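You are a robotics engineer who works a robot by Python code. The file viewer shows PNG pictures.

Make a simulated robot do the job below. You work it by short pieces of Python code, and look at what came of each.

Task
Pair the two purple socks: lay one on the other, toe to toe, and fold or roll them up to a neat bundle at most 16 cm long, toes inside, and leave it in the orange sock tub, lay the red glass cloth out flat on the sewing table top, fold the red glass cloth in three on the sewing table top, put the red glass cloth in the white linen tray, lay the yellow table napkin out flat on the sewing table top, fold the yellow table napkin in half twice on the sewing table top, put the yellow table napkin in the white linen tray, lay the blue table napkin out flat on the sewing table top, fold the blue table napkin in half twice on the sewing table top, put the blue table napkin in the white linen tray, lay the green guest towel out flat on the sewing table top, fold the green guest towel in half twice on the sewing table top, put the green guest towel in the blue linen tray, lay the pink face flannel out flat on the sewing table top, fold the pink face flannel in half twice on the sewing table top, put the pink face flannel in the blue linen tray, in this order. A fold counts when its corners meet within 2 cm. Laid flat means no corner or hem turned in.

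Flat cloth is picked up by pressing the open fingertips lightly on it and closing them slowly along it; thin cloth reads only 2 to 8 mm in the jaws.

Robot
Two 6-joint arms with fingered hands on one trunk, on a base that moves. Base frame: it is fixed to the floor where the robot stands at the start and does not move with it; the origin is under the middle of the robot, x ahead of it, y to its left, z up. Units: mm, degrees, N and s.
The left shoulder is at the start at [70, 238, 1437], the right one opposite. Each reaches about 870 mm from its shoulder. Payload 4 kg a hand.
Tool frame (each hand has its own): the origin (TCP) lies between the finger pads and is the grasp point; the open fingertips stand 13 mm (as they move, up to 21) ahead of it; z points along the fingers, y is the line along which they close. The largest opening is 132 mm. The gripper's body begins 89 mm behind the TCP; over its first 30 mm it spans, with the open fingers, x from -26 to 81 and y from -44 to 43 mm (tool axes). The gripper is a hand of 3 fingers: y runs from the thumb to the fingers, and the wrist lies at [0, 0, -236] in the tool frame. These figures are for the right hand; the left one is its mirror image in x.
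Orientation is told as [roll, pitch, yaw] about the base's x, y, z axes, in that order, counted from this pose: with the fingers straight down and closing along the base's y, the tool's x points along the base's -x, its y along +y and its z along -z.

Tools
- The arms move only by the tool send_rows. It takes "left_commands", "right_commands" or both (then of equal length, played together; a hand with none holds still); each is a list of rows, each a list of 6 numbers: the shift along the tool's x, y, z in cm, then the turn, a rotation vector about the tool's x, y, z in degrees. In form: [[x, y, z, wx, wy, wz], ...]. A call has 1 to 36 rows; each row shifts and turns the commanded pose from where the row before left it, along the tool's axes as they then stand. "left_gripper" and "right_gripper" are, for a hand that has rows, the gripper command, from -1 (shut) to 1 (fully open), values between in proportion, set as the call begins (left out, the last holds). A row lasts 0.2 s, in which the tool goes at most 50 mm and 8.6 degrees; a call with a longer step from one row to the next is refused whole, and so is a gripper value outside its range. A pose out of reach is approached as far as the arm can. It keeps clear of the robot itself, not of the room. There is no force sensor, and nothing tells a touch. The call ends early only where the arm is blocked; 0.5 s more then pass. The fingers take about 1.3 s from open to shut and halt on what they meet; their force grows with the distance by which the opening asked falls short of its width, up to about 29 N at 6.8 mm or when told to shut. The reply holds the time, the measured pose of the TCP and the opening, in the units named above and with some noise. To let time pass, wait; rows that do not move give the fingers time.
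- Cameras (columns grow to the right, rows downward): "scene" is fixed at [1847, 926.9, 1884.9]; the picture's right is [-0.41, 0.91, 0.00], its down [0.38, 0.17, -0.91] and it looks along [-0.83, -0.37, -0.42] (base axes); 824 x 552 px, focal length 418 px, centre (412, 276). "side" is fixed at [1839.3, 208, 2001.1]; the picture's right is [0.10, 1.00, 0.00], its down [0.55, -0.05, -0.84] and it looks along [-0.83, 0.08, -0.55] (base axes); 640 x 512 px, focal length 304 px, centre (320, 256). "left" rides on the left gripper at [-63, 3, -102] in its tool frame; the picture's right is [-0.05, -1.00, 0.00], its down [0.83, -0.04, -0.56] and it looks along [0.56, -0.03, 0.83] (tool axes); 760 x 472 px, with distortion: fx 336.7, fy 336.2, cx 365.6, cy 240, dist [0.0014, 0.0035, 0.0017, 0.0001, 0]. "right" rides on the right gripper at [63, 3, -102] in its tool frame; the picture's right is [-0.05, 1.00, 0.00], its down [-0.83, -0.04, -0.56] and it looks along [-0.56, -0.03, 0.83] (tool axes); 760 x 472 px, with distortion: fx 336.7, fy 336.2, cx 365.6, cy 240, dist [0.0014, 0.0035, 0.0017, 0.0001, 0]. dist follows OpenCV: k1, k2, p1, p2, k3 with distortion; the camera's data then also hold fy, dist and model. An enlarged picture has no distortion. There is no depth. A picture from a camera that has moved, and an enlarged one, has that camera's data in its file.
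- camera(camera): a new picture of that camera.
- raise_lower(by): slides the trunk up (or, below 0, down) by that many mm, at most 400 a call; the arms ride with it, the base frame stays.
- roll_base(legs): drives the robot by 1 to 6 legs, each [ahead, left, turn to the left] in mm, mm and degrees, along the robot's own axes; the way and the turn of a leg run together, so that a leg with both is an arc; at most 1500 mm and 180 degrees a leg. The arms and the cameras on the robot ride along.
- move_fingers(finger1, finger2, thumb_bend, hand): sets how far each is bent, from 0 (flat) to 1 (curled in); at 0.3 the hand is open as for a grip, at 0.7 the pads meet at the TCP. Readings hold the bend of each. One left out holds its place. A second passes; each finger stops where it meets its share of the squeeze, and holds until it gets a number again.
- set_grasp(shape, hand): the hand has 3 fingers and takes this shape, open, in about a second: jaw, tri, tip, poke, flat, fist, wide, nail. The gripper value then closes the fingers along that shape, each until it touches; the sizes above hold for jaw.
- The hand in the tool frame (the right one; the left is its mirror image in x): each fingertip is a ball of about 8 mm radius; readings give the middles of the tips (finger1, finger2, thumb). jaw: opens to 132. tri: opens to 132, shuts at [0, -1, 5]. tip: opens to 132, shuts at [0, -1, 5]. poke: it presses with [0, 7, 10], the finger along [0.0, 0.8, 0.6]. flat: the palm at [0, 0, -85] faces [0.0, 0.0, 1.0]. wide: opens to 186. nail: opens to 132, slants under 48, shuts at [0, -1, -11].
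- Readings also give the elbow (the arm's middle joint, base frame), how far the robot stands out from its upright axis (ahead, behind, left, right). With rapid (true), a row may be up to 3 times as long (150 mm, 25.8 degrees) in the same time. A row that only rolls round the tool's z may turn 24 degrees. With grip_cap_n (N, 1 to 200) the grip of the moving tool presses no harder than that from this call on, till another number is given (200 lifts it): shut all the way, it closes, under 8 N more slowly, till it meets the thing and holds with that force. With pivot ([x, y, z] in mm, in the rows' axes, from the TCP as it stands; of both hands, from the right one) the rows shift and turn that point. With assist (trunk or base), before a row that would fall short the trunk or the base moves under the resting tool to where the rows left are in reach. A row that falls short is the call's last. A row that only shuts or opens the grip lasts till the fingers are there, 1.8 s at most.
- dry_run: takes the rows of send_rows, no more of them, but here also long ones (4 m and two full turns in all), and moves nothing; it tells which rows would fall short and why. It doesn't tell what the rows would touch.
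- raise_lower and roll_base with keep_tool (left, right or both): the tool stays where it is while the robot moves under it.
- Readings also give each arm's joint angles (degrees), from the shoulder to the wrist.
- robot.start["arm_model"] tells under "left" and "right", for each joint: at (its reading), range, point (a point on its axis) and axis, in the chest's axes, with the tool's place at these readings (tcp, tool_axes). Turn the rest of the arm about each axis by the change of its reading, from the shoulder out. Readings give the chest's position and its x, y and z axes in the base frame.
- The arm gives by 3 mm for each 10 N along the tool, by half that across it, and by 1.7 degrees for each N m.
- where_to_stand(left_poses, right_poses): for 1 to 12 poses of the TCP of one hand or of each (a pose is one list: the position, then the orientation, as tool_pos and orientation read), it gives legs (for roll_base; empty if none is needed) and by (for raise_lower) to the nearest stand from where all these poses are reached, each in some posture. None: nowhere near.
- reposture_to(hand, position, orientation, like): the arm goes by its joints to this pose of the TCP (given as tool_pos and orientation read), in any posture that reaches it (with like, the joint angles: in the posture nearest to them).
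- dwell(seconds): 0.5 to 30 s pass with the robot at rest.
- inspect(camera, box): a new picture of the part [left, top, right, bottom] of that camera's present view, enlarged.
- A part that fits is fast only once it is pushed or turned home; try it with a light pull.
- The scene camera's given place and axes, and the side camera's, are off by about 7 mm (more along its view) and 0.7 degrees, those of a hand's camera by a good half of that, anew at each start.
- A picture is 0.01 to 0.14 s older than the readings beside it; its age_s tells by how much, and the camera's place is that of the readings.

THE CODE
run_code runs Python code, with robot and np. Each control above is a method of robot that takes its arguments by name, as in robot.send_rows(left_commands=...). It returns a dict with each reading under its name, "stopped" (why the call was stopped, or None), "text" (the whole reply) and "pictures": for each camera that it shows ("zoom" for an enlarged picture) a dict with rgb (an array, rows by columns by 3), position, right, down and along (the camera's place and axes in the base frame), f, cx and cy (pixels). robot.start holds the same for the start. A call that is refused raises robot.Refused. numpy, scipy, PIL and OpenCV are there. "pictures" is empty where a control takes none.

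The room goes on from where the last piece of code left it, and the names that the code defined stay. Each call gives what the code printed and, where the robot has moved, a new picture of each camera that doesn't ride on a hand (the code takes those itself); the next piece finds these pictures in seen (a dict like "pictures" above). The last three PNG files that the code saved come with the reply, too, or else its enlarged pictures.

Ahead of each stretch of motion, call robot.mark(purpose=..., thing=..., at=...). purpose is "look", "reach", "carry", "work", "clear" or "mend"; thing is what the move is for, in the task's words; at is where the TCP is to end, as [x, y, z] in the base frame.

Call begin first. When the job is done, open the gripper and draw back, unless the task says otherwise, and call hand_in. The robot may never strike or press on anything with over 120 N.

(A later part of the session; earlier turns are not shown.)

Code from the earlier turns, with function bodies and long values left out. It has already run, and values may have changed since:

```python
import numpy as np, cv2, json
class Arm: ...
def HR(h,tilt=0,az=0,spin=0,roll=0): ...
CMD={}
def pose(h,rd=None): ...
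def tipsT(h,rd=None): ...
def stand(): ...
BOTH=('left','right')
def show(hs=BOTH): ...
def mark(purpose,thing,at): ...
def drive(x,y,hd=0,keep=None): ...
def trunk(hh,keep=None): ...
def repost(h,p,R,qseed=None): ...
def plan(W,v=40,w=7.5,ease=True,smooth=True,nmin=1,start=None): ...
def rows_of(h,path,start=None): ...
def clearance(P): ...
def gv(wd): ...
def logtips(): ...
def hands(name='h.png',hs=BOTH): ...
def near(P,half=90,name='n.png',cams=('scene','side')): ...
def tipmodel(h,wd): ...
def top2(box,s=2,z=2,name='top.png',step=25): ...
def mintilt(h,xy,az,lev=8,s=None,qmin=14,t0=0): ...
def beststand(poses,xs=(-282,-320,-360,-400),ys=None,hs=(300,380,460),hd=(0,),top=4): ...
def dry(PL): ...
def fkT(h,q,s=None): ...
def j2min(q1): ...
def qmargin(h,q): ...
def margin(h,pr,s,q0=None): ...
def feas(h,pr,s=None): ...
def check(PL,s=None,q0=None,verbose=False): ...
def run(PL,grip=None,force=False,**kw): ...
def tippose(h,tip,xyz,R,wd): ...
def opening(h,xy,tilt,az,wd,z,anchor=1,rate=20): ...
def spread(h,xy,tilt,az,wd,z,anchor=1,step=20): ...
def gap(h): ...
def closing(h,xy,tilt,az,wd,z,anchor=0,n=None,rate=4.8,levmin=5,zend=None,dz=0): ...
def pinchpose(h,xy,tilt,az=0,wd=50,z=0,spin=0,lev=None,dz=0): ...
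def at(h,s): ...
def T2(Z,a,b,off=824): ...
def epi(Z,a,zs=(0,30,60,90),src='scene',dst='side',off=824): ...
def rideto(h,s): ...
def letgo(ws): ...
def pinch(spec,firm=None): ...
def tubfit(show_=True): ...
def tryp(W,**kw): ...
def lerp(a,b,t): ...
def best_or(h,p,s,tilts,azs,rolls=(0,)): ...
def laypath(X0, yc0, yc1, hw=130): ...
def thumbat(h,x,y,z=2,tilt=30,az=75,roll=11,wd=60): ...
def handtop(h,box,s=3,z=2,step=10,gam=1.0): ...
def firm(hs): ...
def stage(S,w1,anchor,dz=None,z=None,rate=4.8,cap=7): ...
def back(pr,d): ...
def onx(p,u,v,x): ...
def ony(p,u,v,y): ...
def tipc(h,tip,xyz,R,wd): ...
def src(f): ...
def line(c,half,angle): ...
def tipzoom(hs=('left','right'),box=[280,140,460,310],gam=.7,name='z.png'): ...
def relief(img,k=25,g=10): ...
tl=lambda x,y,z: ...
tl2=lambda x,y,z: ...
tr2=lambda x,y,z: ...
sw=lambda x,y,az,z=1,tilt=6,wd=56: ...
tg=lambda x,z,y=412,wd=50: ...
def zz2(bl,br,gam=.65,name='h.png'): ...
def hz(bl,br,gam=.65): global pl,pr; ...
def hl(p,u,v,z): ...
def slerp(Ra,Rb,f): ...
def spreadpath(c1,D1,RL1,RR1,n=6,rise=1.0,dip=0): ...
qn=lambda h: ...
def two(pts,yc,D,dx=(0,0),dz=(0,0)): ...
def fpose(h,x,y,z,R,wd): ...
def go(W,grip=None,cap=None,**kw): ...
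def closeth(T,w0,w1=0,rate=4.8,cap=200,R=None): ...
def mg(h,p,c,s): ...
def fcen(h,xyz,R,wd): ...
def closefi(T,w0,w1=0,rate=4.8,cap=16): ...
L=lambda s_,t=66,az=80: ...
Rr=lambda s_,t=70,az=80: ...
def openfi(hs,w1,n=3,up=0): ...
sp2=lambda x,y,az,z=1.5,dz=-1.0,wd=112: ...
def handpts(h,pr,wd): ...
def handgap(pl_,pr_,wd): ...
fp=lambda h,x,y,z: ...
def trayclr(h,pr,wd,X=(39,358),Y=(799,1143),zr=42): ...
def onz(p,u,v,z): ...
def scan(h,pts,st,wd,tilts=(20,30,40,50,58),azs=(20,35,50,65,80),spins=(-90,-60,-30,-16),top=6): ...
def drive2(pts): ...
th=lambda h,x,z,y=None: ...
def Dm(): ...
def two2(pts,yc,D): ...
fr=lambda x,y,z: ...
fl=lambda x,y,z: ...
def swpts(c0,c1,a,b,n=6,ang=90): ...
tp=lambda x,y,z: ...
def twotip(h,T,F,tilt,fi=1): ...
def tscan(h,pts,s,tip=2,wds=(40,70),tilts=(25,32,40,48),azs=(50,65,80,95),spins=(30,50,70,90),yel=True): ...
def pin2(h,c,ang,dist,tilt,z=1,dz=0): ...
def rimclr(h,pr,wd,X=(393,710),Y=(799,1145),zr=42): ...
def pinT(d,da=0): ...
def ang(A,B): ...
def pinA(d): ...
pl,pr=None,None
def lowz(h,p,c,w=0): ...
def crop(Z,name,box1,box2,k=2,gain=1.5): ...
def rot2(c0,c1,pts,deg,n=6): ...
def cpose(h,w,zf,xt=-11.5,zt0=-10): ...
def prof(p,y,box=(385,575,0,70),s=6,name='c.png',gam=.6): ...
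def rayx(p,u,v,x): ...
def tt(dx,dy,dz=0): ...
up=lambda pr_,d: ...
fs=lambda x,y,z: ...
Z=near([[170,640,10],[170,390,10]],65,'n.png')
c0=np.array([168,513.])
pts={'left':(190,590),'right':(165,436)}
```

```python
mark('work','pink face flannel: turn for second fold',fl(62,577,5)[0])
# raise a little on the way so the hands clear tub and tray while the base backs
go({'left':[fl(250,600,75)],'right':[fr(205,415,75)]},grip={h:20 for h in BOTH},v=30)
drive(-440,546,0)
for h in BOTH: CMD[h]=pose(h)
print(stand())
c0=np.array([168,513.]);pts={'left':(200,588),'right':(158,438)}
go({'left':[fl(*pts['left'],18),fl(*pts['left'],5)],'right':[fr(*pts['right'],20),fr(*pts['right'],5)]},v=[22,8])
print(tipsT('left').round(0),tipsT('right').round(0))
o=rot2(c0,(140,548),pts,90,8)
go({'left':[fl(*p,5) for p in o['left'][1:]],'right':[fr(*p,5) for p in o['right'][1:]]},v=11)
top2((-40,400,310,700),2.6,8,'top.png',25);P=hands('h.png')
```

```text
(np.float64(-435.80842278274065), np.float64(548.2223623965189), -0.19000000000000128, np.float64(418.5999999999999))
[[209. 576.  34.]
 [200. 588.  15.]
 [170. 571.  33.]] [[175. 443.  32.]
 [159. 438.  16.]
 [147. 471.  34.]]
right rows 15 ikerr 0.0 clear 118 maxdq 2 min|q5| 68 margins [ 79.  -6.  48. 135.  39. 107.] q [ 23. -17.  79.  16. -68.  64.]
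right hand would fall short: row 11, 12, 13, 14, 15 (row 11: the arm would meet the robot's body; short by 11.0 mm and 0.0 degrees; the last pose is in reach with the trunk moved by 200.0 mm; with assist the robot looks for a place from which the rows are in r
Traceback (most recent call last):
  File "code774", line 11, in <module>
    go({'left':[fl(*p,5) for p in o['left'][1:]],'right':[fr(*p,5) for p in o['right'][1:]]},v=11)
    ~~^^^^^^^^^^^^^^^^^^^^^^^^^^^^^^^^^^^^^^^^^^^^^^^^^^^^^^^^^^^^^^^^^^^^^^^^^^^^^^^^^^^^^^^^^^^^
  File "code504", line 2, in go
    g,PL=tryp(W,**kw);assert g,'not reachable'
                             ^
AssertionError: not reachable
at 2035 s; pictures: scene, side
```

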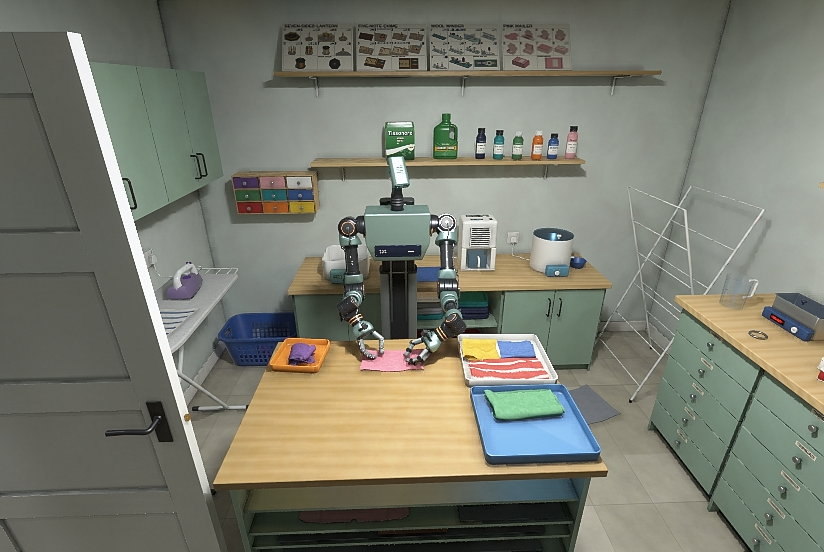

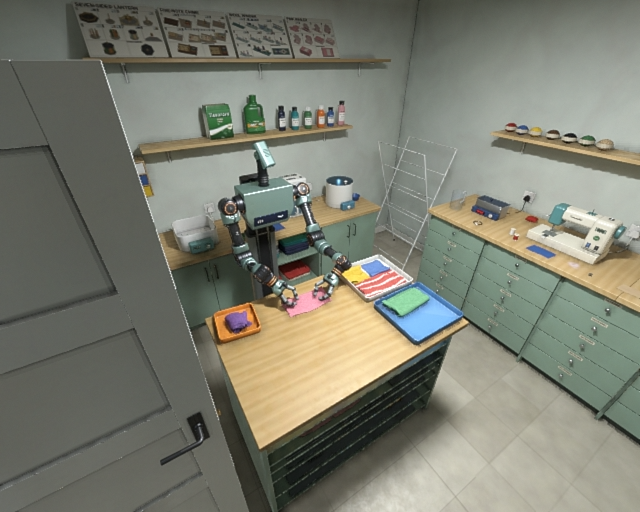

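```python
RR0=CMD['right'][1];RR=HR('right',56,80,-16)
o=rot2(c0,(140,548),pts,90,8)
W={'left':[fl(*p,5) for p in o['left'][1:]],'right':[tippose('right',1,[*p,5],slerp(RR0,RR,(i+1)/8),20) for i,p in enumerate(o['right'][1:])]}
go(W,v=11)
print(tipsT('left').round(0),tipsT('right').round(0))
top2((-40,400,310,700),2.6,8,'top.png',25);P=hands('h.png')
```

```text
[[ 74. 568.  35.]
 [ 66. 579.  15.]
 [ 36. 562.  34.]] [[223. 550.  33.]
 [215. 539.  13.]
 [184. 555.  33.]]
at 2038 s; pictures: scene, side, h.png
```

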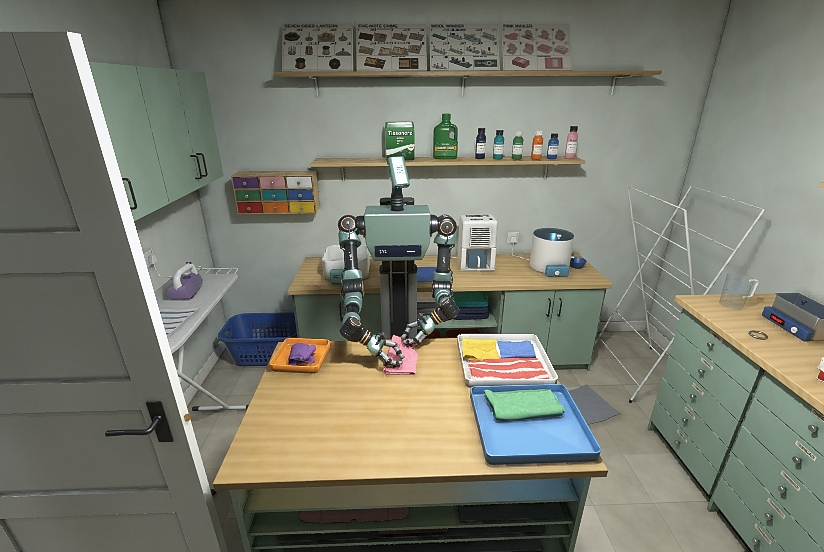

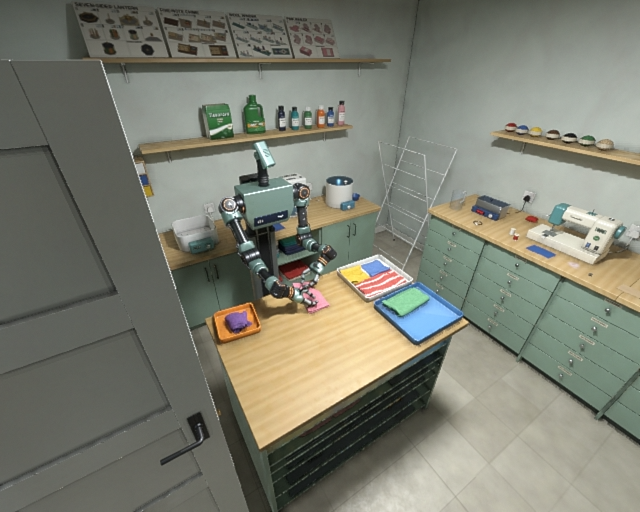

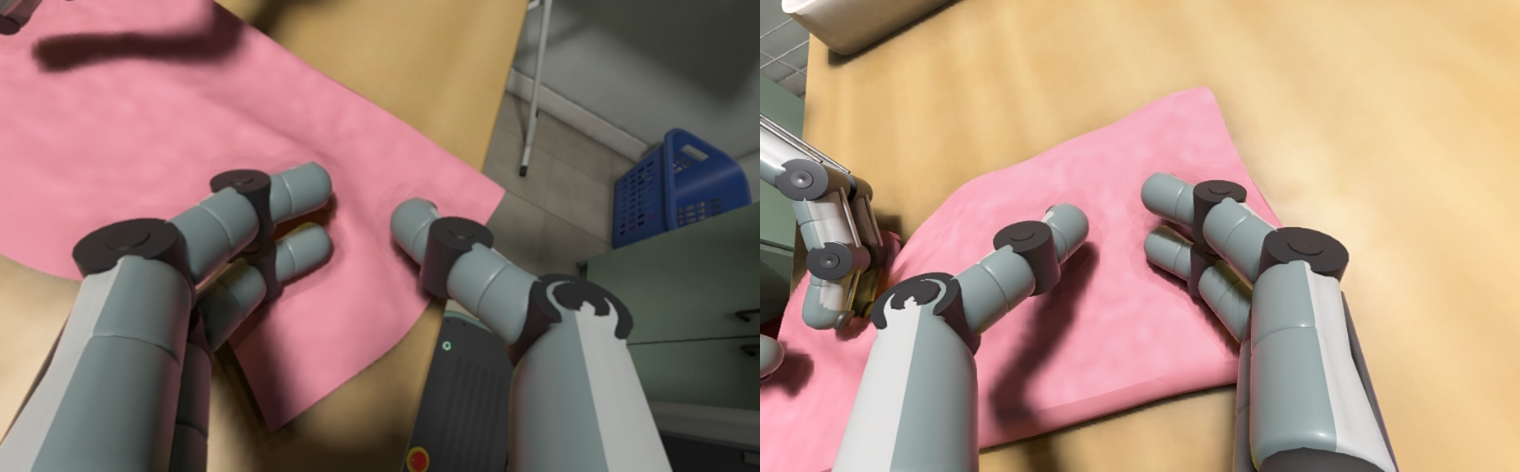

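```python
top2((-40,400,310,700),2.4,8,'top1.png',25);Z=near([[0,610,10],[270,480,10]],45,'n.png')
```

```text
at 2038 s; pictures: top1.png, n.png
```

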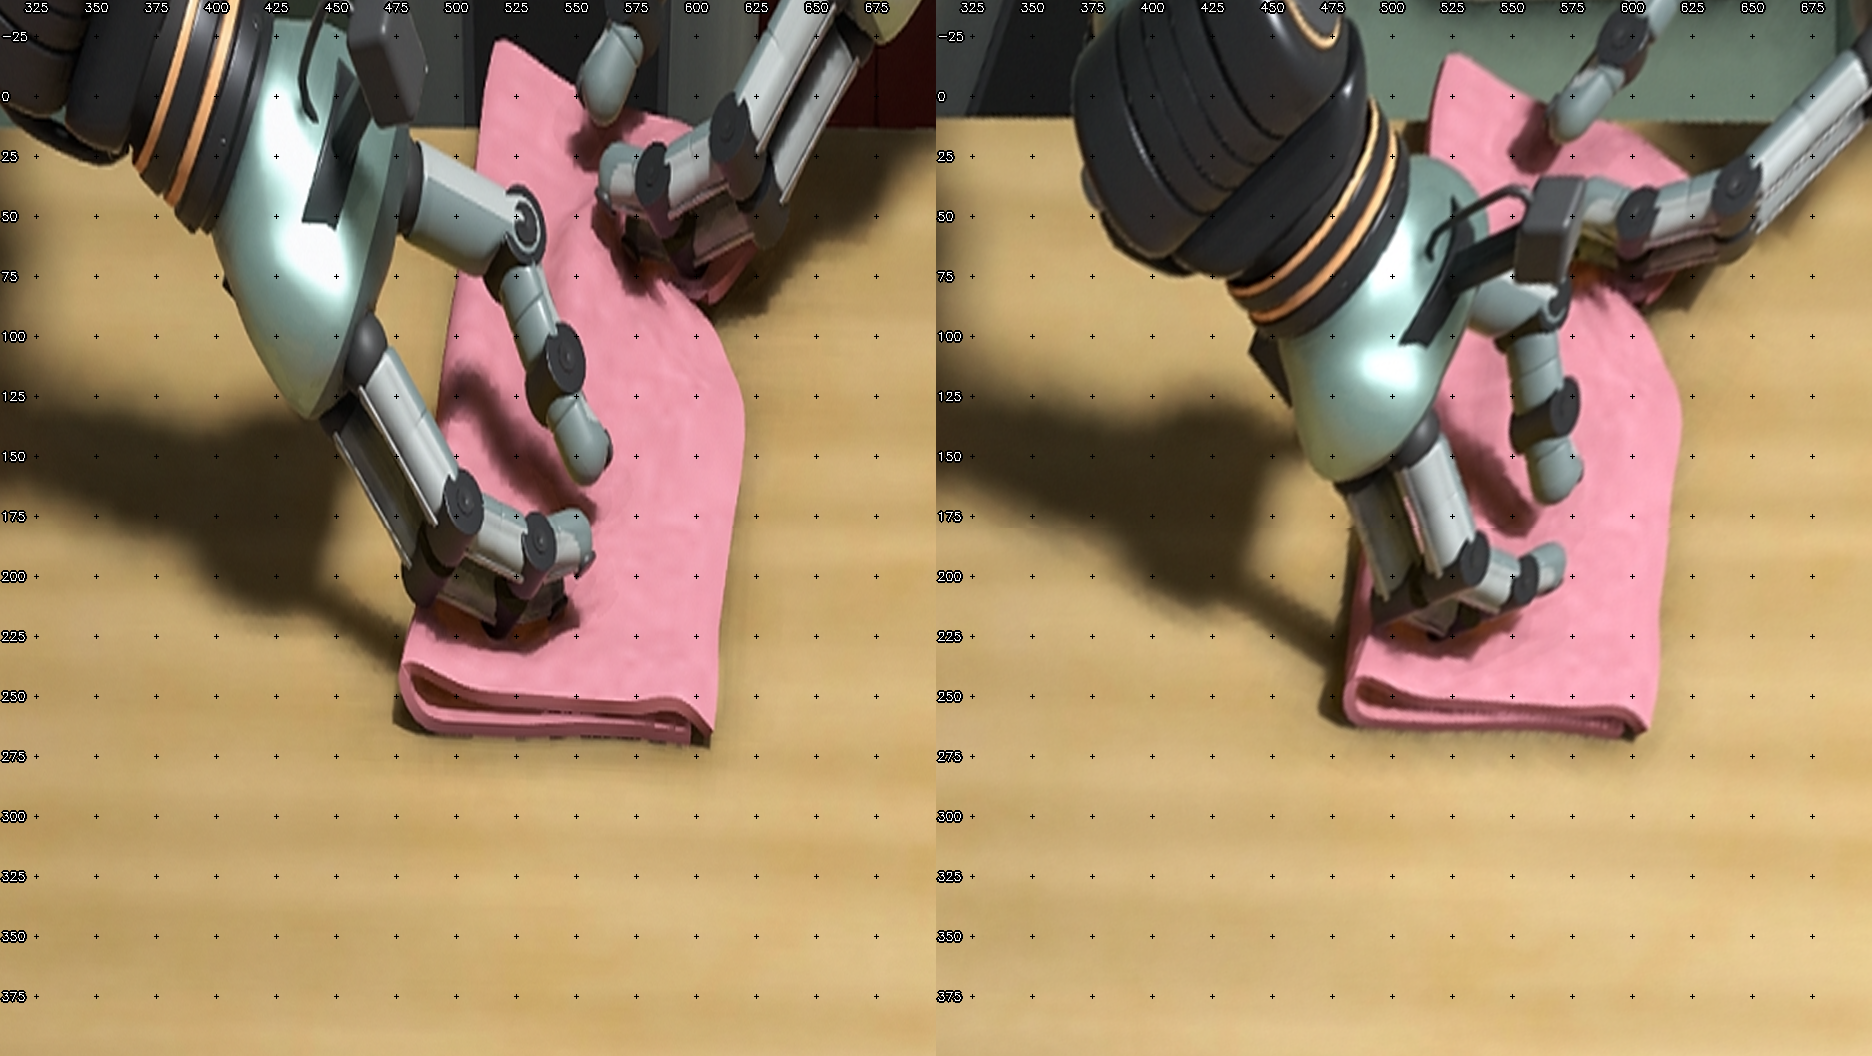

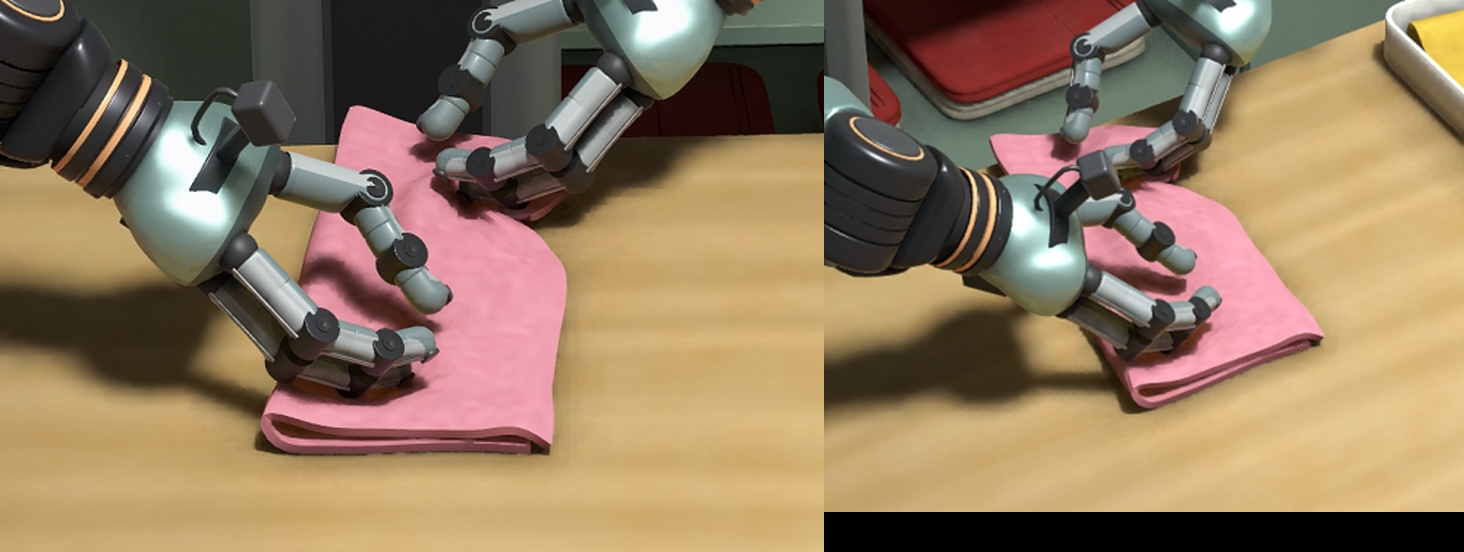

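```python
mark('mend','pink face flannel: straighten the near end',fl(55,610,40)[0])
go({'left':[fl(65,581,22),fl(50,606,48)]},v=[10,20])
top2((-40,440,300,700),2.5,8,'top1.png',25);Z=near([[0,610,10],[130,500,10]],45,'n.png');P=hands('h.png')
```

```text
at 2040 s; pictures: scene, side, top1.png, n.png, h.png
```

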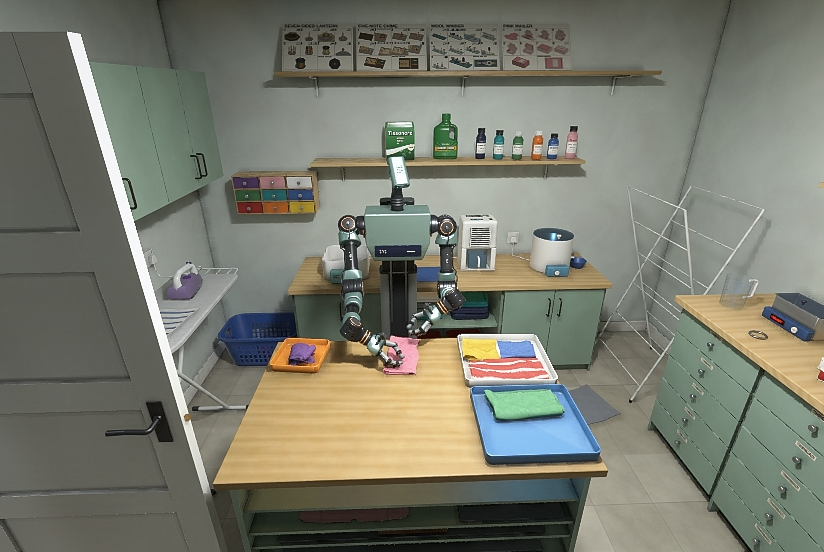

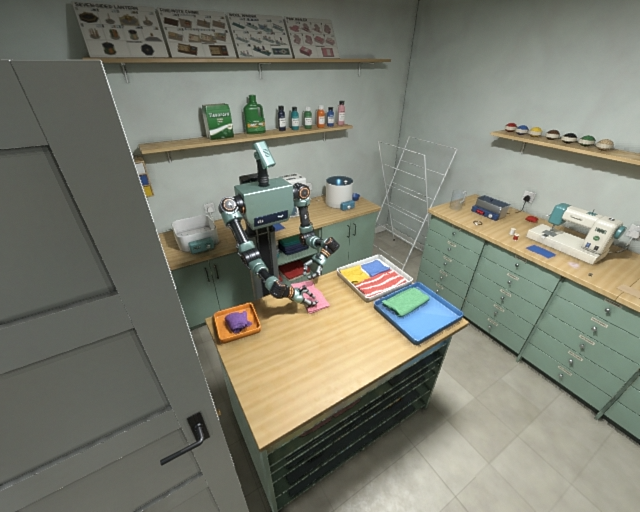

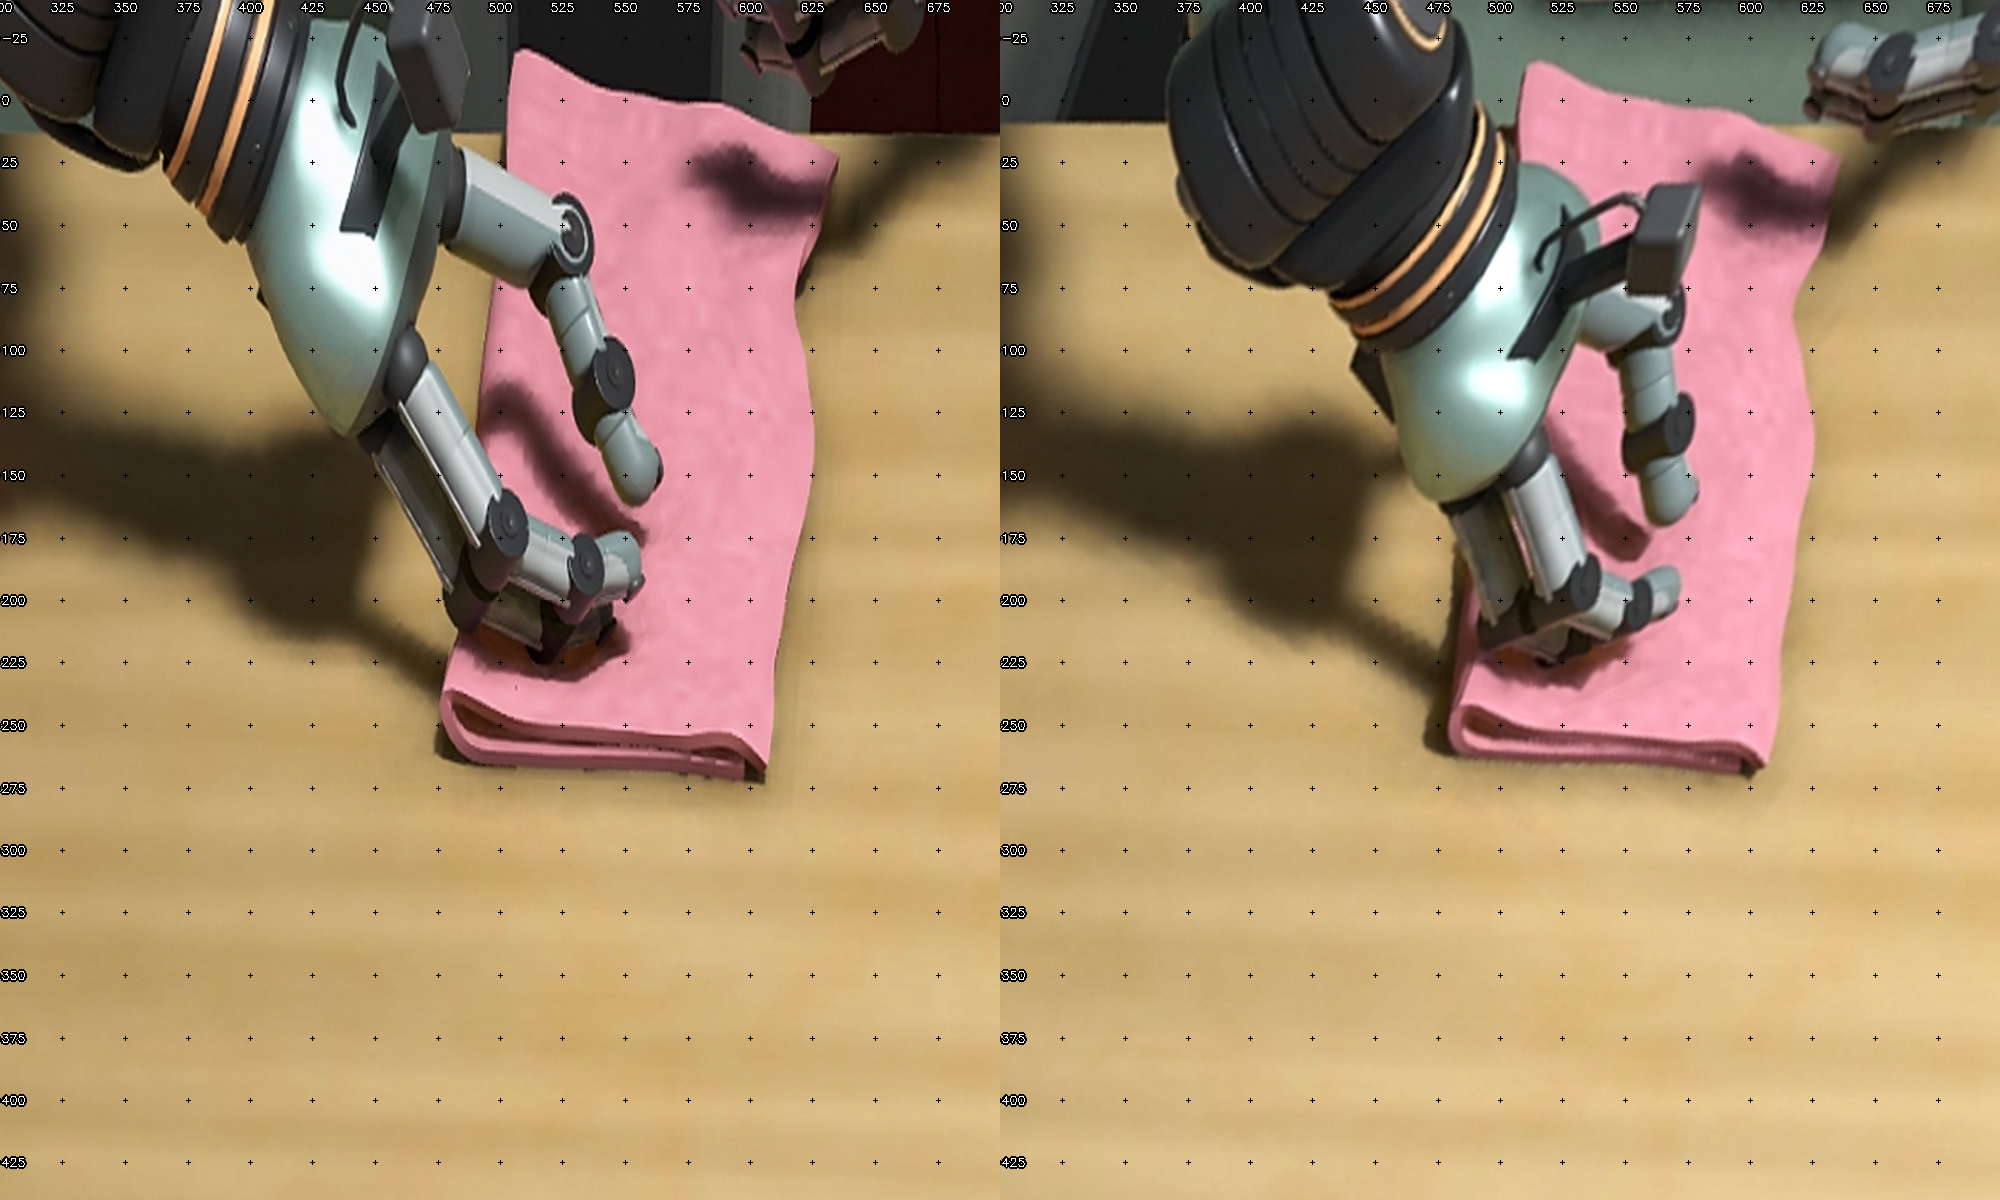

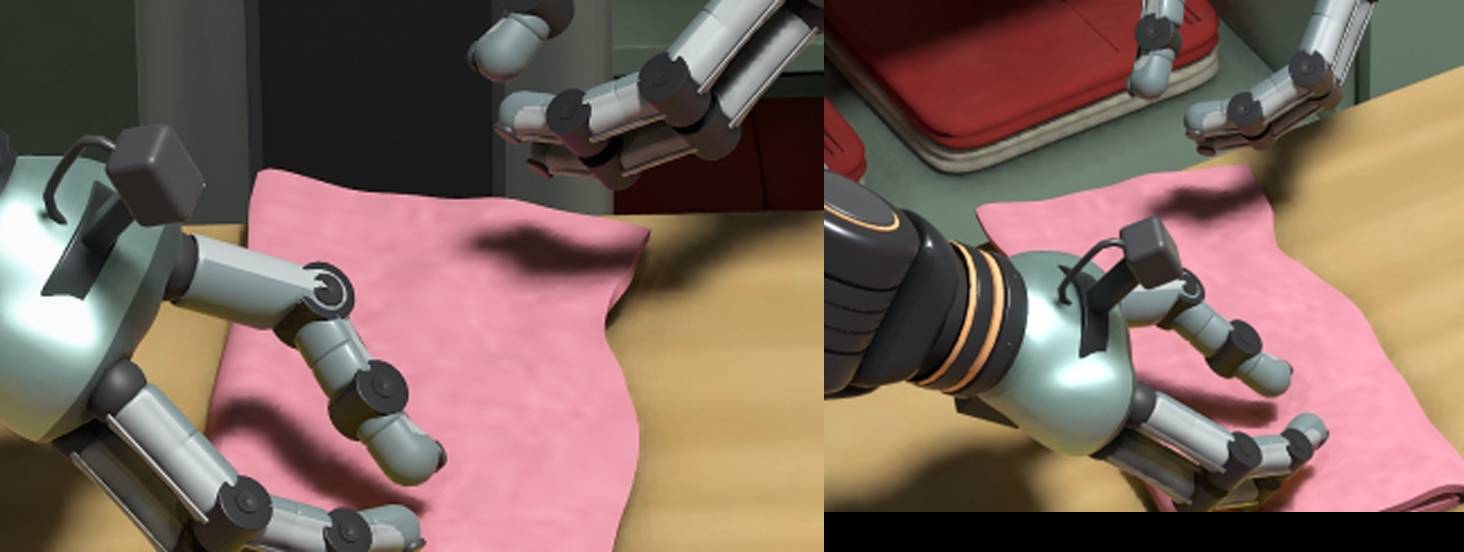

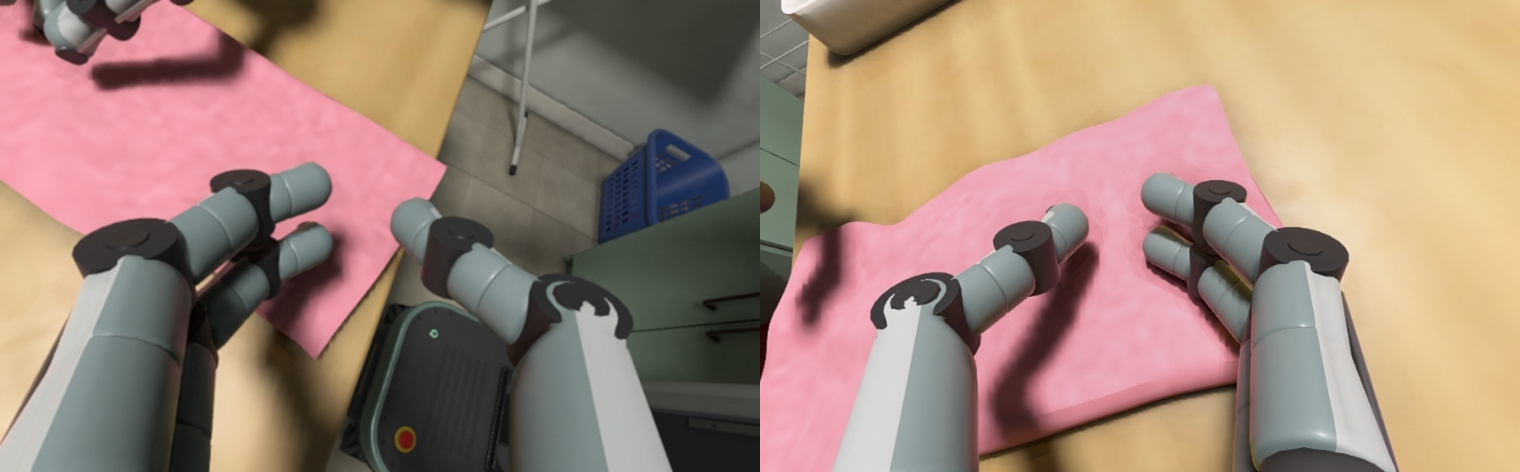

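```python
Ra=HR('left',50,86,-14);Rb=HR('left',52,76,-14)
la=lambda x,y,z,R_:tippose('left',1,[x,y,z],R_,20)
go({'left':[la(62,601,22,Ra),la(62,601,5.5,Ra)]},v=[18,8])
mark('work','pink face flannel: slide to the edge',la(13,588,5.5,Rb)[0])
go({'left':[la(50,598,5.5,slerp(Ra,Rb,.3)),la(13,588,5.5,Rb)],'right':[fr(212,538,5),fr(186,540,5)]},v=[7,9])
go({'left':[la(13,588,18,Rb),la(0,600,48,Rb)],'right':[fr(186,540,20),fr(130,505,58)]},v=[10,25])
top2((-60,440,280,680),2.4,8,'top1.png',25);Z=near([[-20,610,10],[230,490,10]],45,'n.png');P=hands('h.png')
```

```text
at 2045 s; pictures: scene, side, top1.png, n.png, h.png
```

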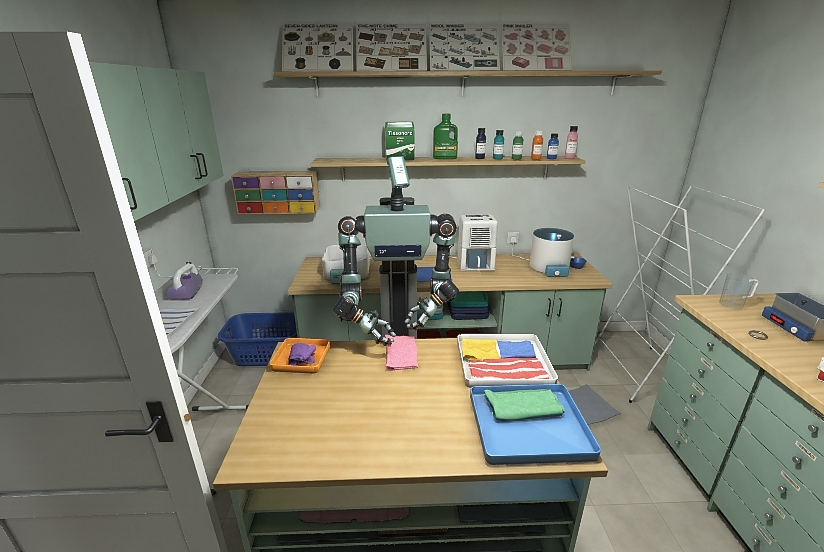

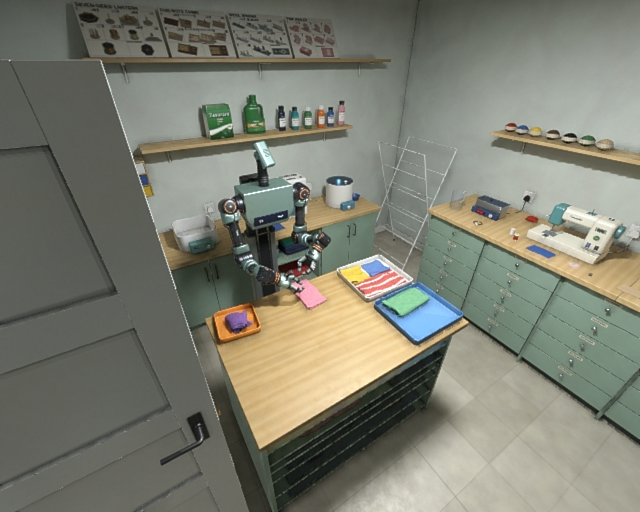

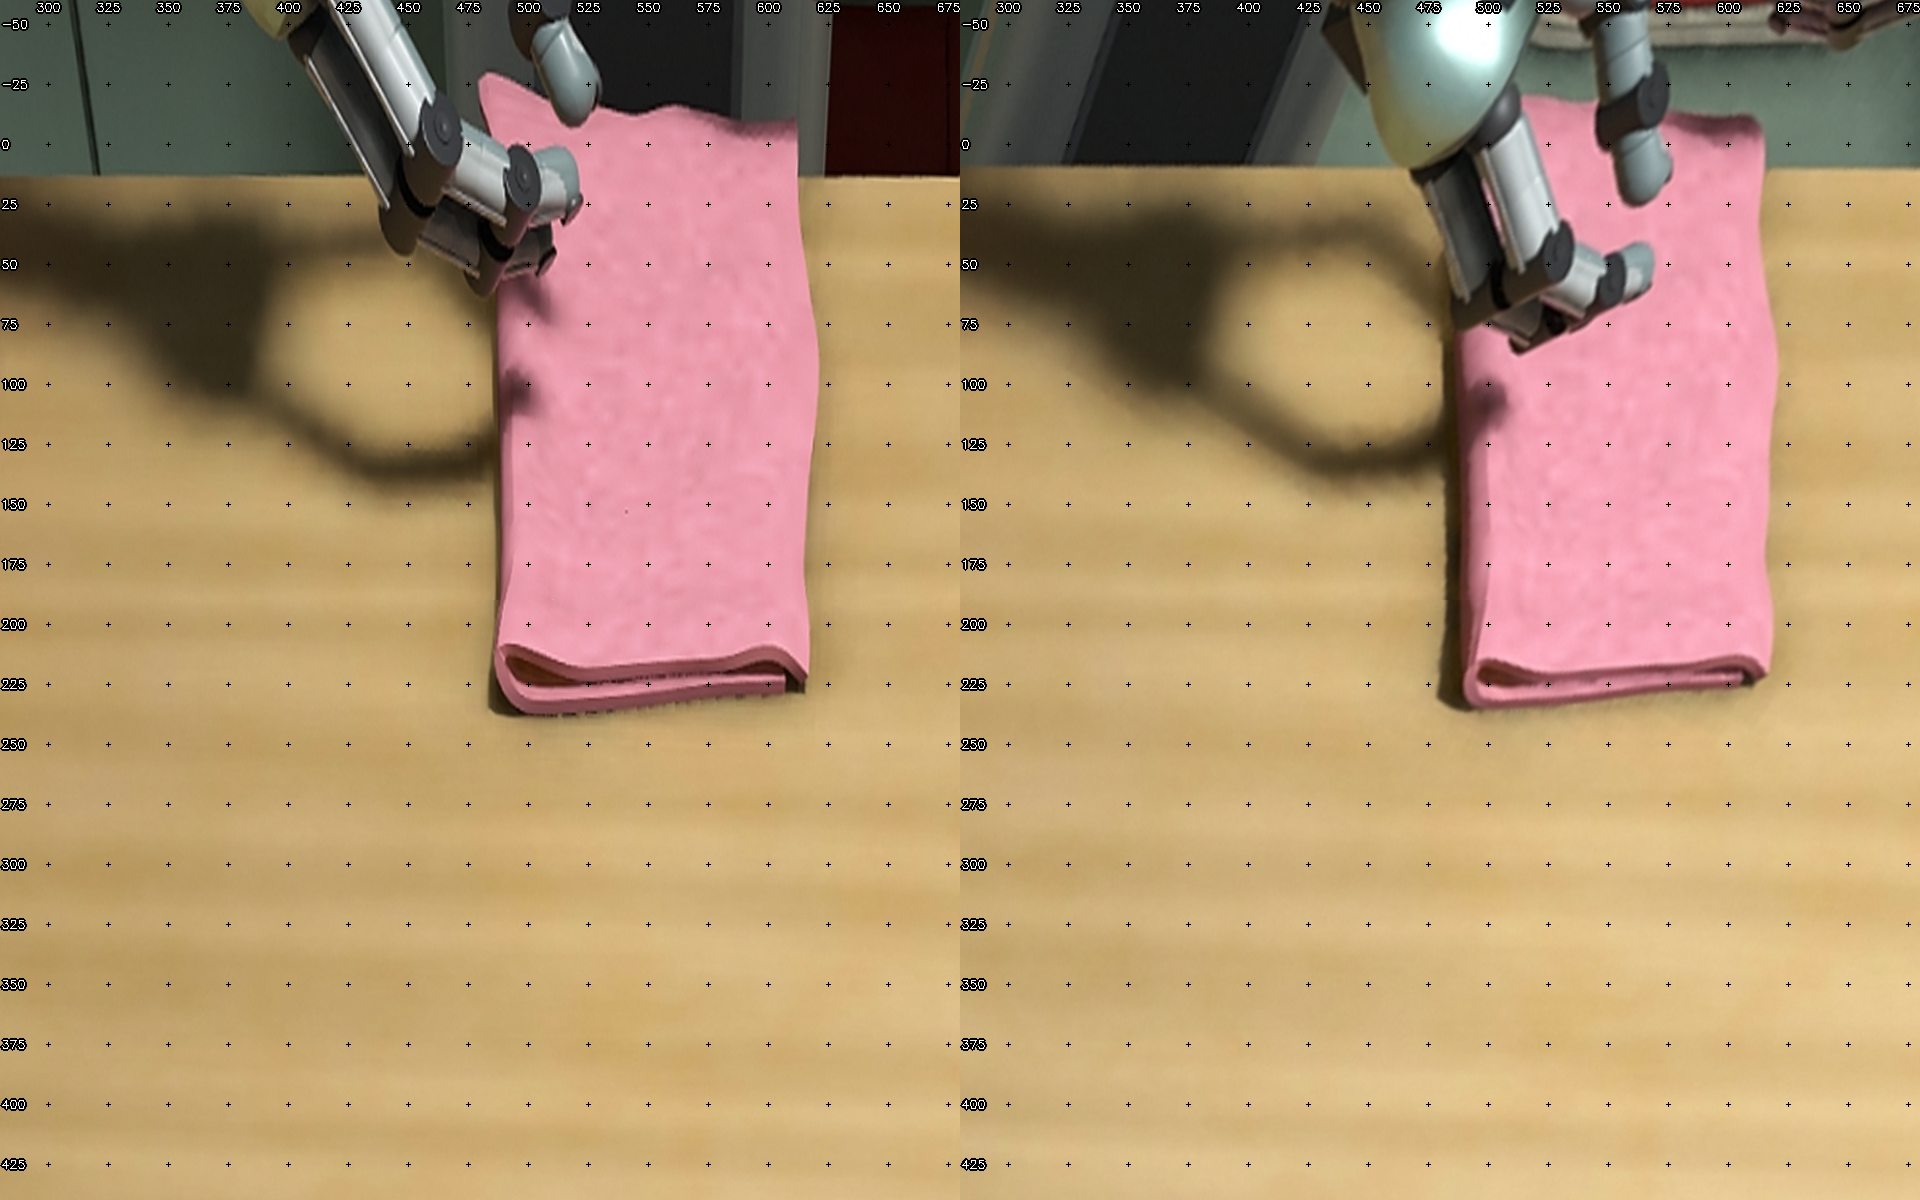

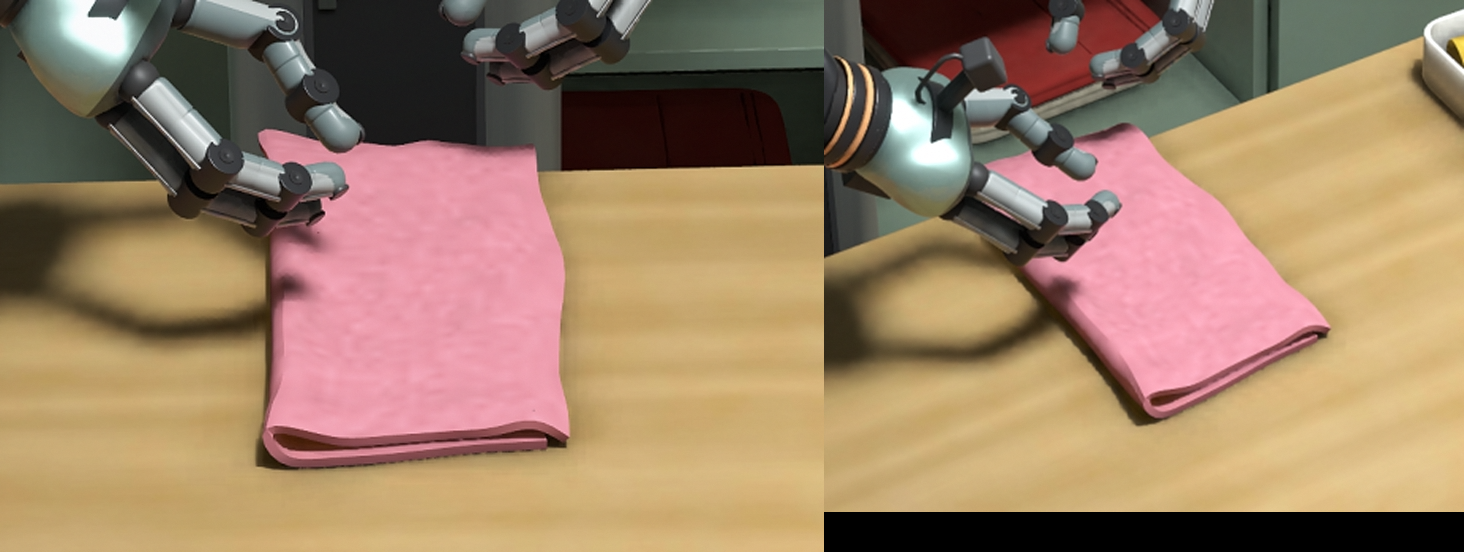

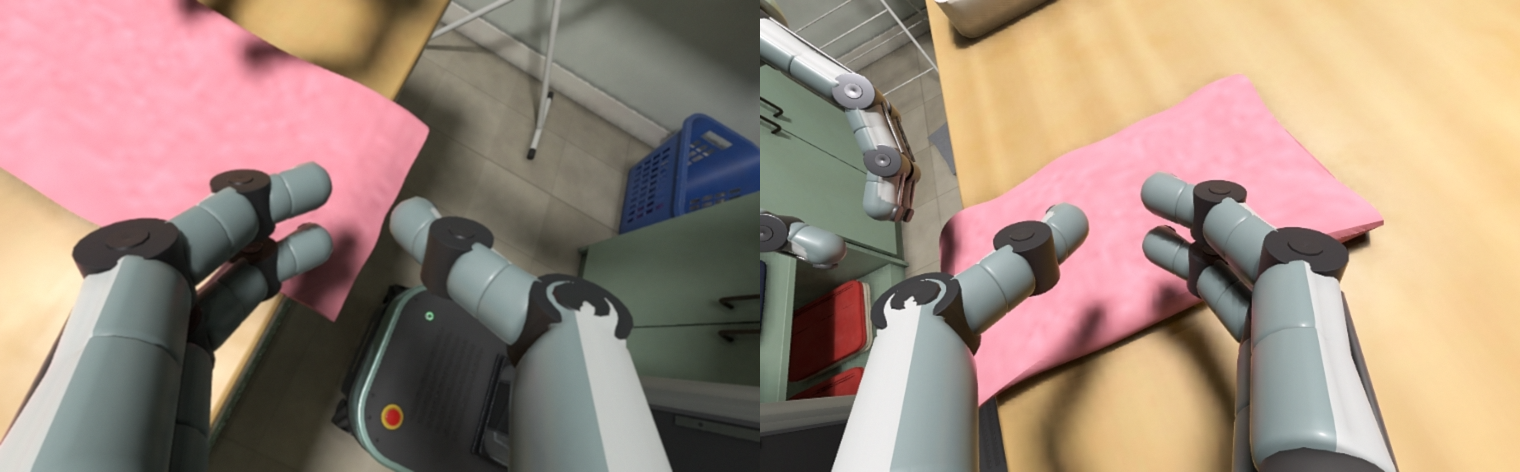

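```python
S0=stand();P=hands('h.png')
print(T2(Z,(262,131),(990,165)))
print('near-left corner by height guess',[onz(P['left'],334,320,z).round() for z in (-5,-12,-20)],[onz(P['left'],429,130,z).round() for z in (0,10)])
for a in ((60,76,62,8),(60,68,62,8),(66,76,62,8),(66,70,62,8),(70,74,62,4)):
  for w_ in (64,72):
    RhT={h:HR(h,*a) for h in BOTH};YT={'left':592,'right':501}
    ps=lambda h,x,z:tipc(h,2,[x,YT[h],z],RhT[h],w_)
    m=tipmodel('left',w_);rel=(RhT['left']@(m-m[2]).T).T[:2].round()
    print(a,w_,round(handgap(ps('left',-13,-6),ps('right',-13,-6),w_)),rel.tolist(),[min(round(margin(h,ps(h,x,z),S0,qn(h))) for h in BOTH) for x,z in ((-72,10),(-42,-40),(-13,-6))])
```

```text
(array([ 47.6, 485.8,  59.9]), [4.1, 4.1])
near-left corner by height guess [array([-28., 609.,  -5.]), array([-28., 608., -12.]), array([-29., 607., -20.])] [array([-29., 472.,   0.]), array([-28., 481.,  10.])]
(60, 76, 62, 8) 64 5 [[27.0, -34.0, 69.0], [47.0, -23.0, 63.0]] [13, 15, 15]
(60, 76, 62, 8) 72 0 [[31.0, -37.0, 76.0], [51.0, -26.0, 69.0]] [12, 14, 14]
(60, 68, 62, 8) 64 13 [[31.0, -30.0, 69.0], [50.0, -16.0, 63.0]] [7, 10, 10]
(60, 68, 62, 8) 72 9 [[35.0, -32.0, 76.0], [54.0, -18.0, 69.0]] [6, 9, 9]
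(66, 76, 62, 8) 64 19 [[25.0, -27.0, 73.0], [45.0, -17.0, 66.0]] [15, 21, 22]
(66, 76, 62, 8) 72 15 [[28.0, -29.0, 80.0], [49.0, -19.0, 73.0]] [15, 21, 21]
(66, 70, 62, 8) 64 24 [[27.0, -24.0, 73.0], [47.0, -12.0, 66.0]] [13, 19, 19]
(66, 70, 62, 8) 72 21 [[31.0, -26.0, 80.0], [51.0, -14.0, 73.0]] [13, 19, 19]
(70, 74, 62, 4) 64 33 [[29.0, -20.0, 74.0], [49.0, -10.0, 65.0]] [16, 18, 21]
(70, 74, 62, 4) 72 30 [[33.0, -22.0, 81.0], [53.0, -12.0, 72.0]] [16, 18, 21]
at 2045 s; pictures: h.png
```

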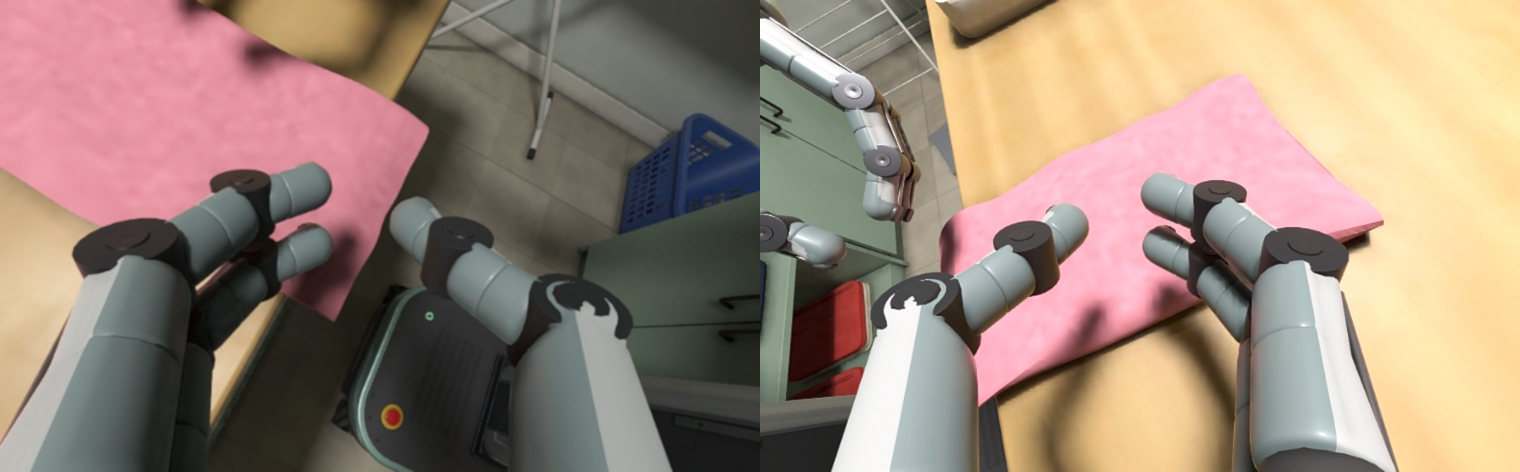

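```python
Y={'left':589,'right':501};wd=70;Rh={h:HR(h,66,73,62,8) for h in BOTH}
path=[(-72,14),(-66,-10),(-58,-30),(-42,-43),(-22,-44),(-9.5,-40),(-9,-28),(-11,-14),(-12.5,-7)]
W={h:[th(h,x,z) for x,z in path] for h in BOTH}
# start a little wider so the hands do not meet while they turn
W['left'][0]=th('left',-72,18,604);W['right'][0]=th('right',-66,22,484)
PL=plan(W,v=[30,22,20,18,15,12,10,9,8]);print(min(round(handgap(a,b,70)) for a,b in zip(PL['left'],PL['right'])))
assert min(handgap(a,b,70) for a,b in zip(PL['left'],PL['right']))>8
mark('reach','pink face flannel near end',W['left'][-1][0])
go(W,grip={h:wd for h in BOTH},v=[30,22,20,18,15,12,10,9,8])
print(tipsT('left').round(0),tipsT('right').round(0))
P=hands('h.png');Z=near([[-15,610,0],[-15,485,0]],60,'n.png')
```

```text
16
[[ 16. 561.  71.]
 [ 36. 571.  64.]
 [-13. 587.  -8.]] [[ 15. 528.  73.]
 [ 35. 518.  64.]
 [-13. 502.  -6.]]
at 2050 s; pictures: scene, side, h.png, n.png
```

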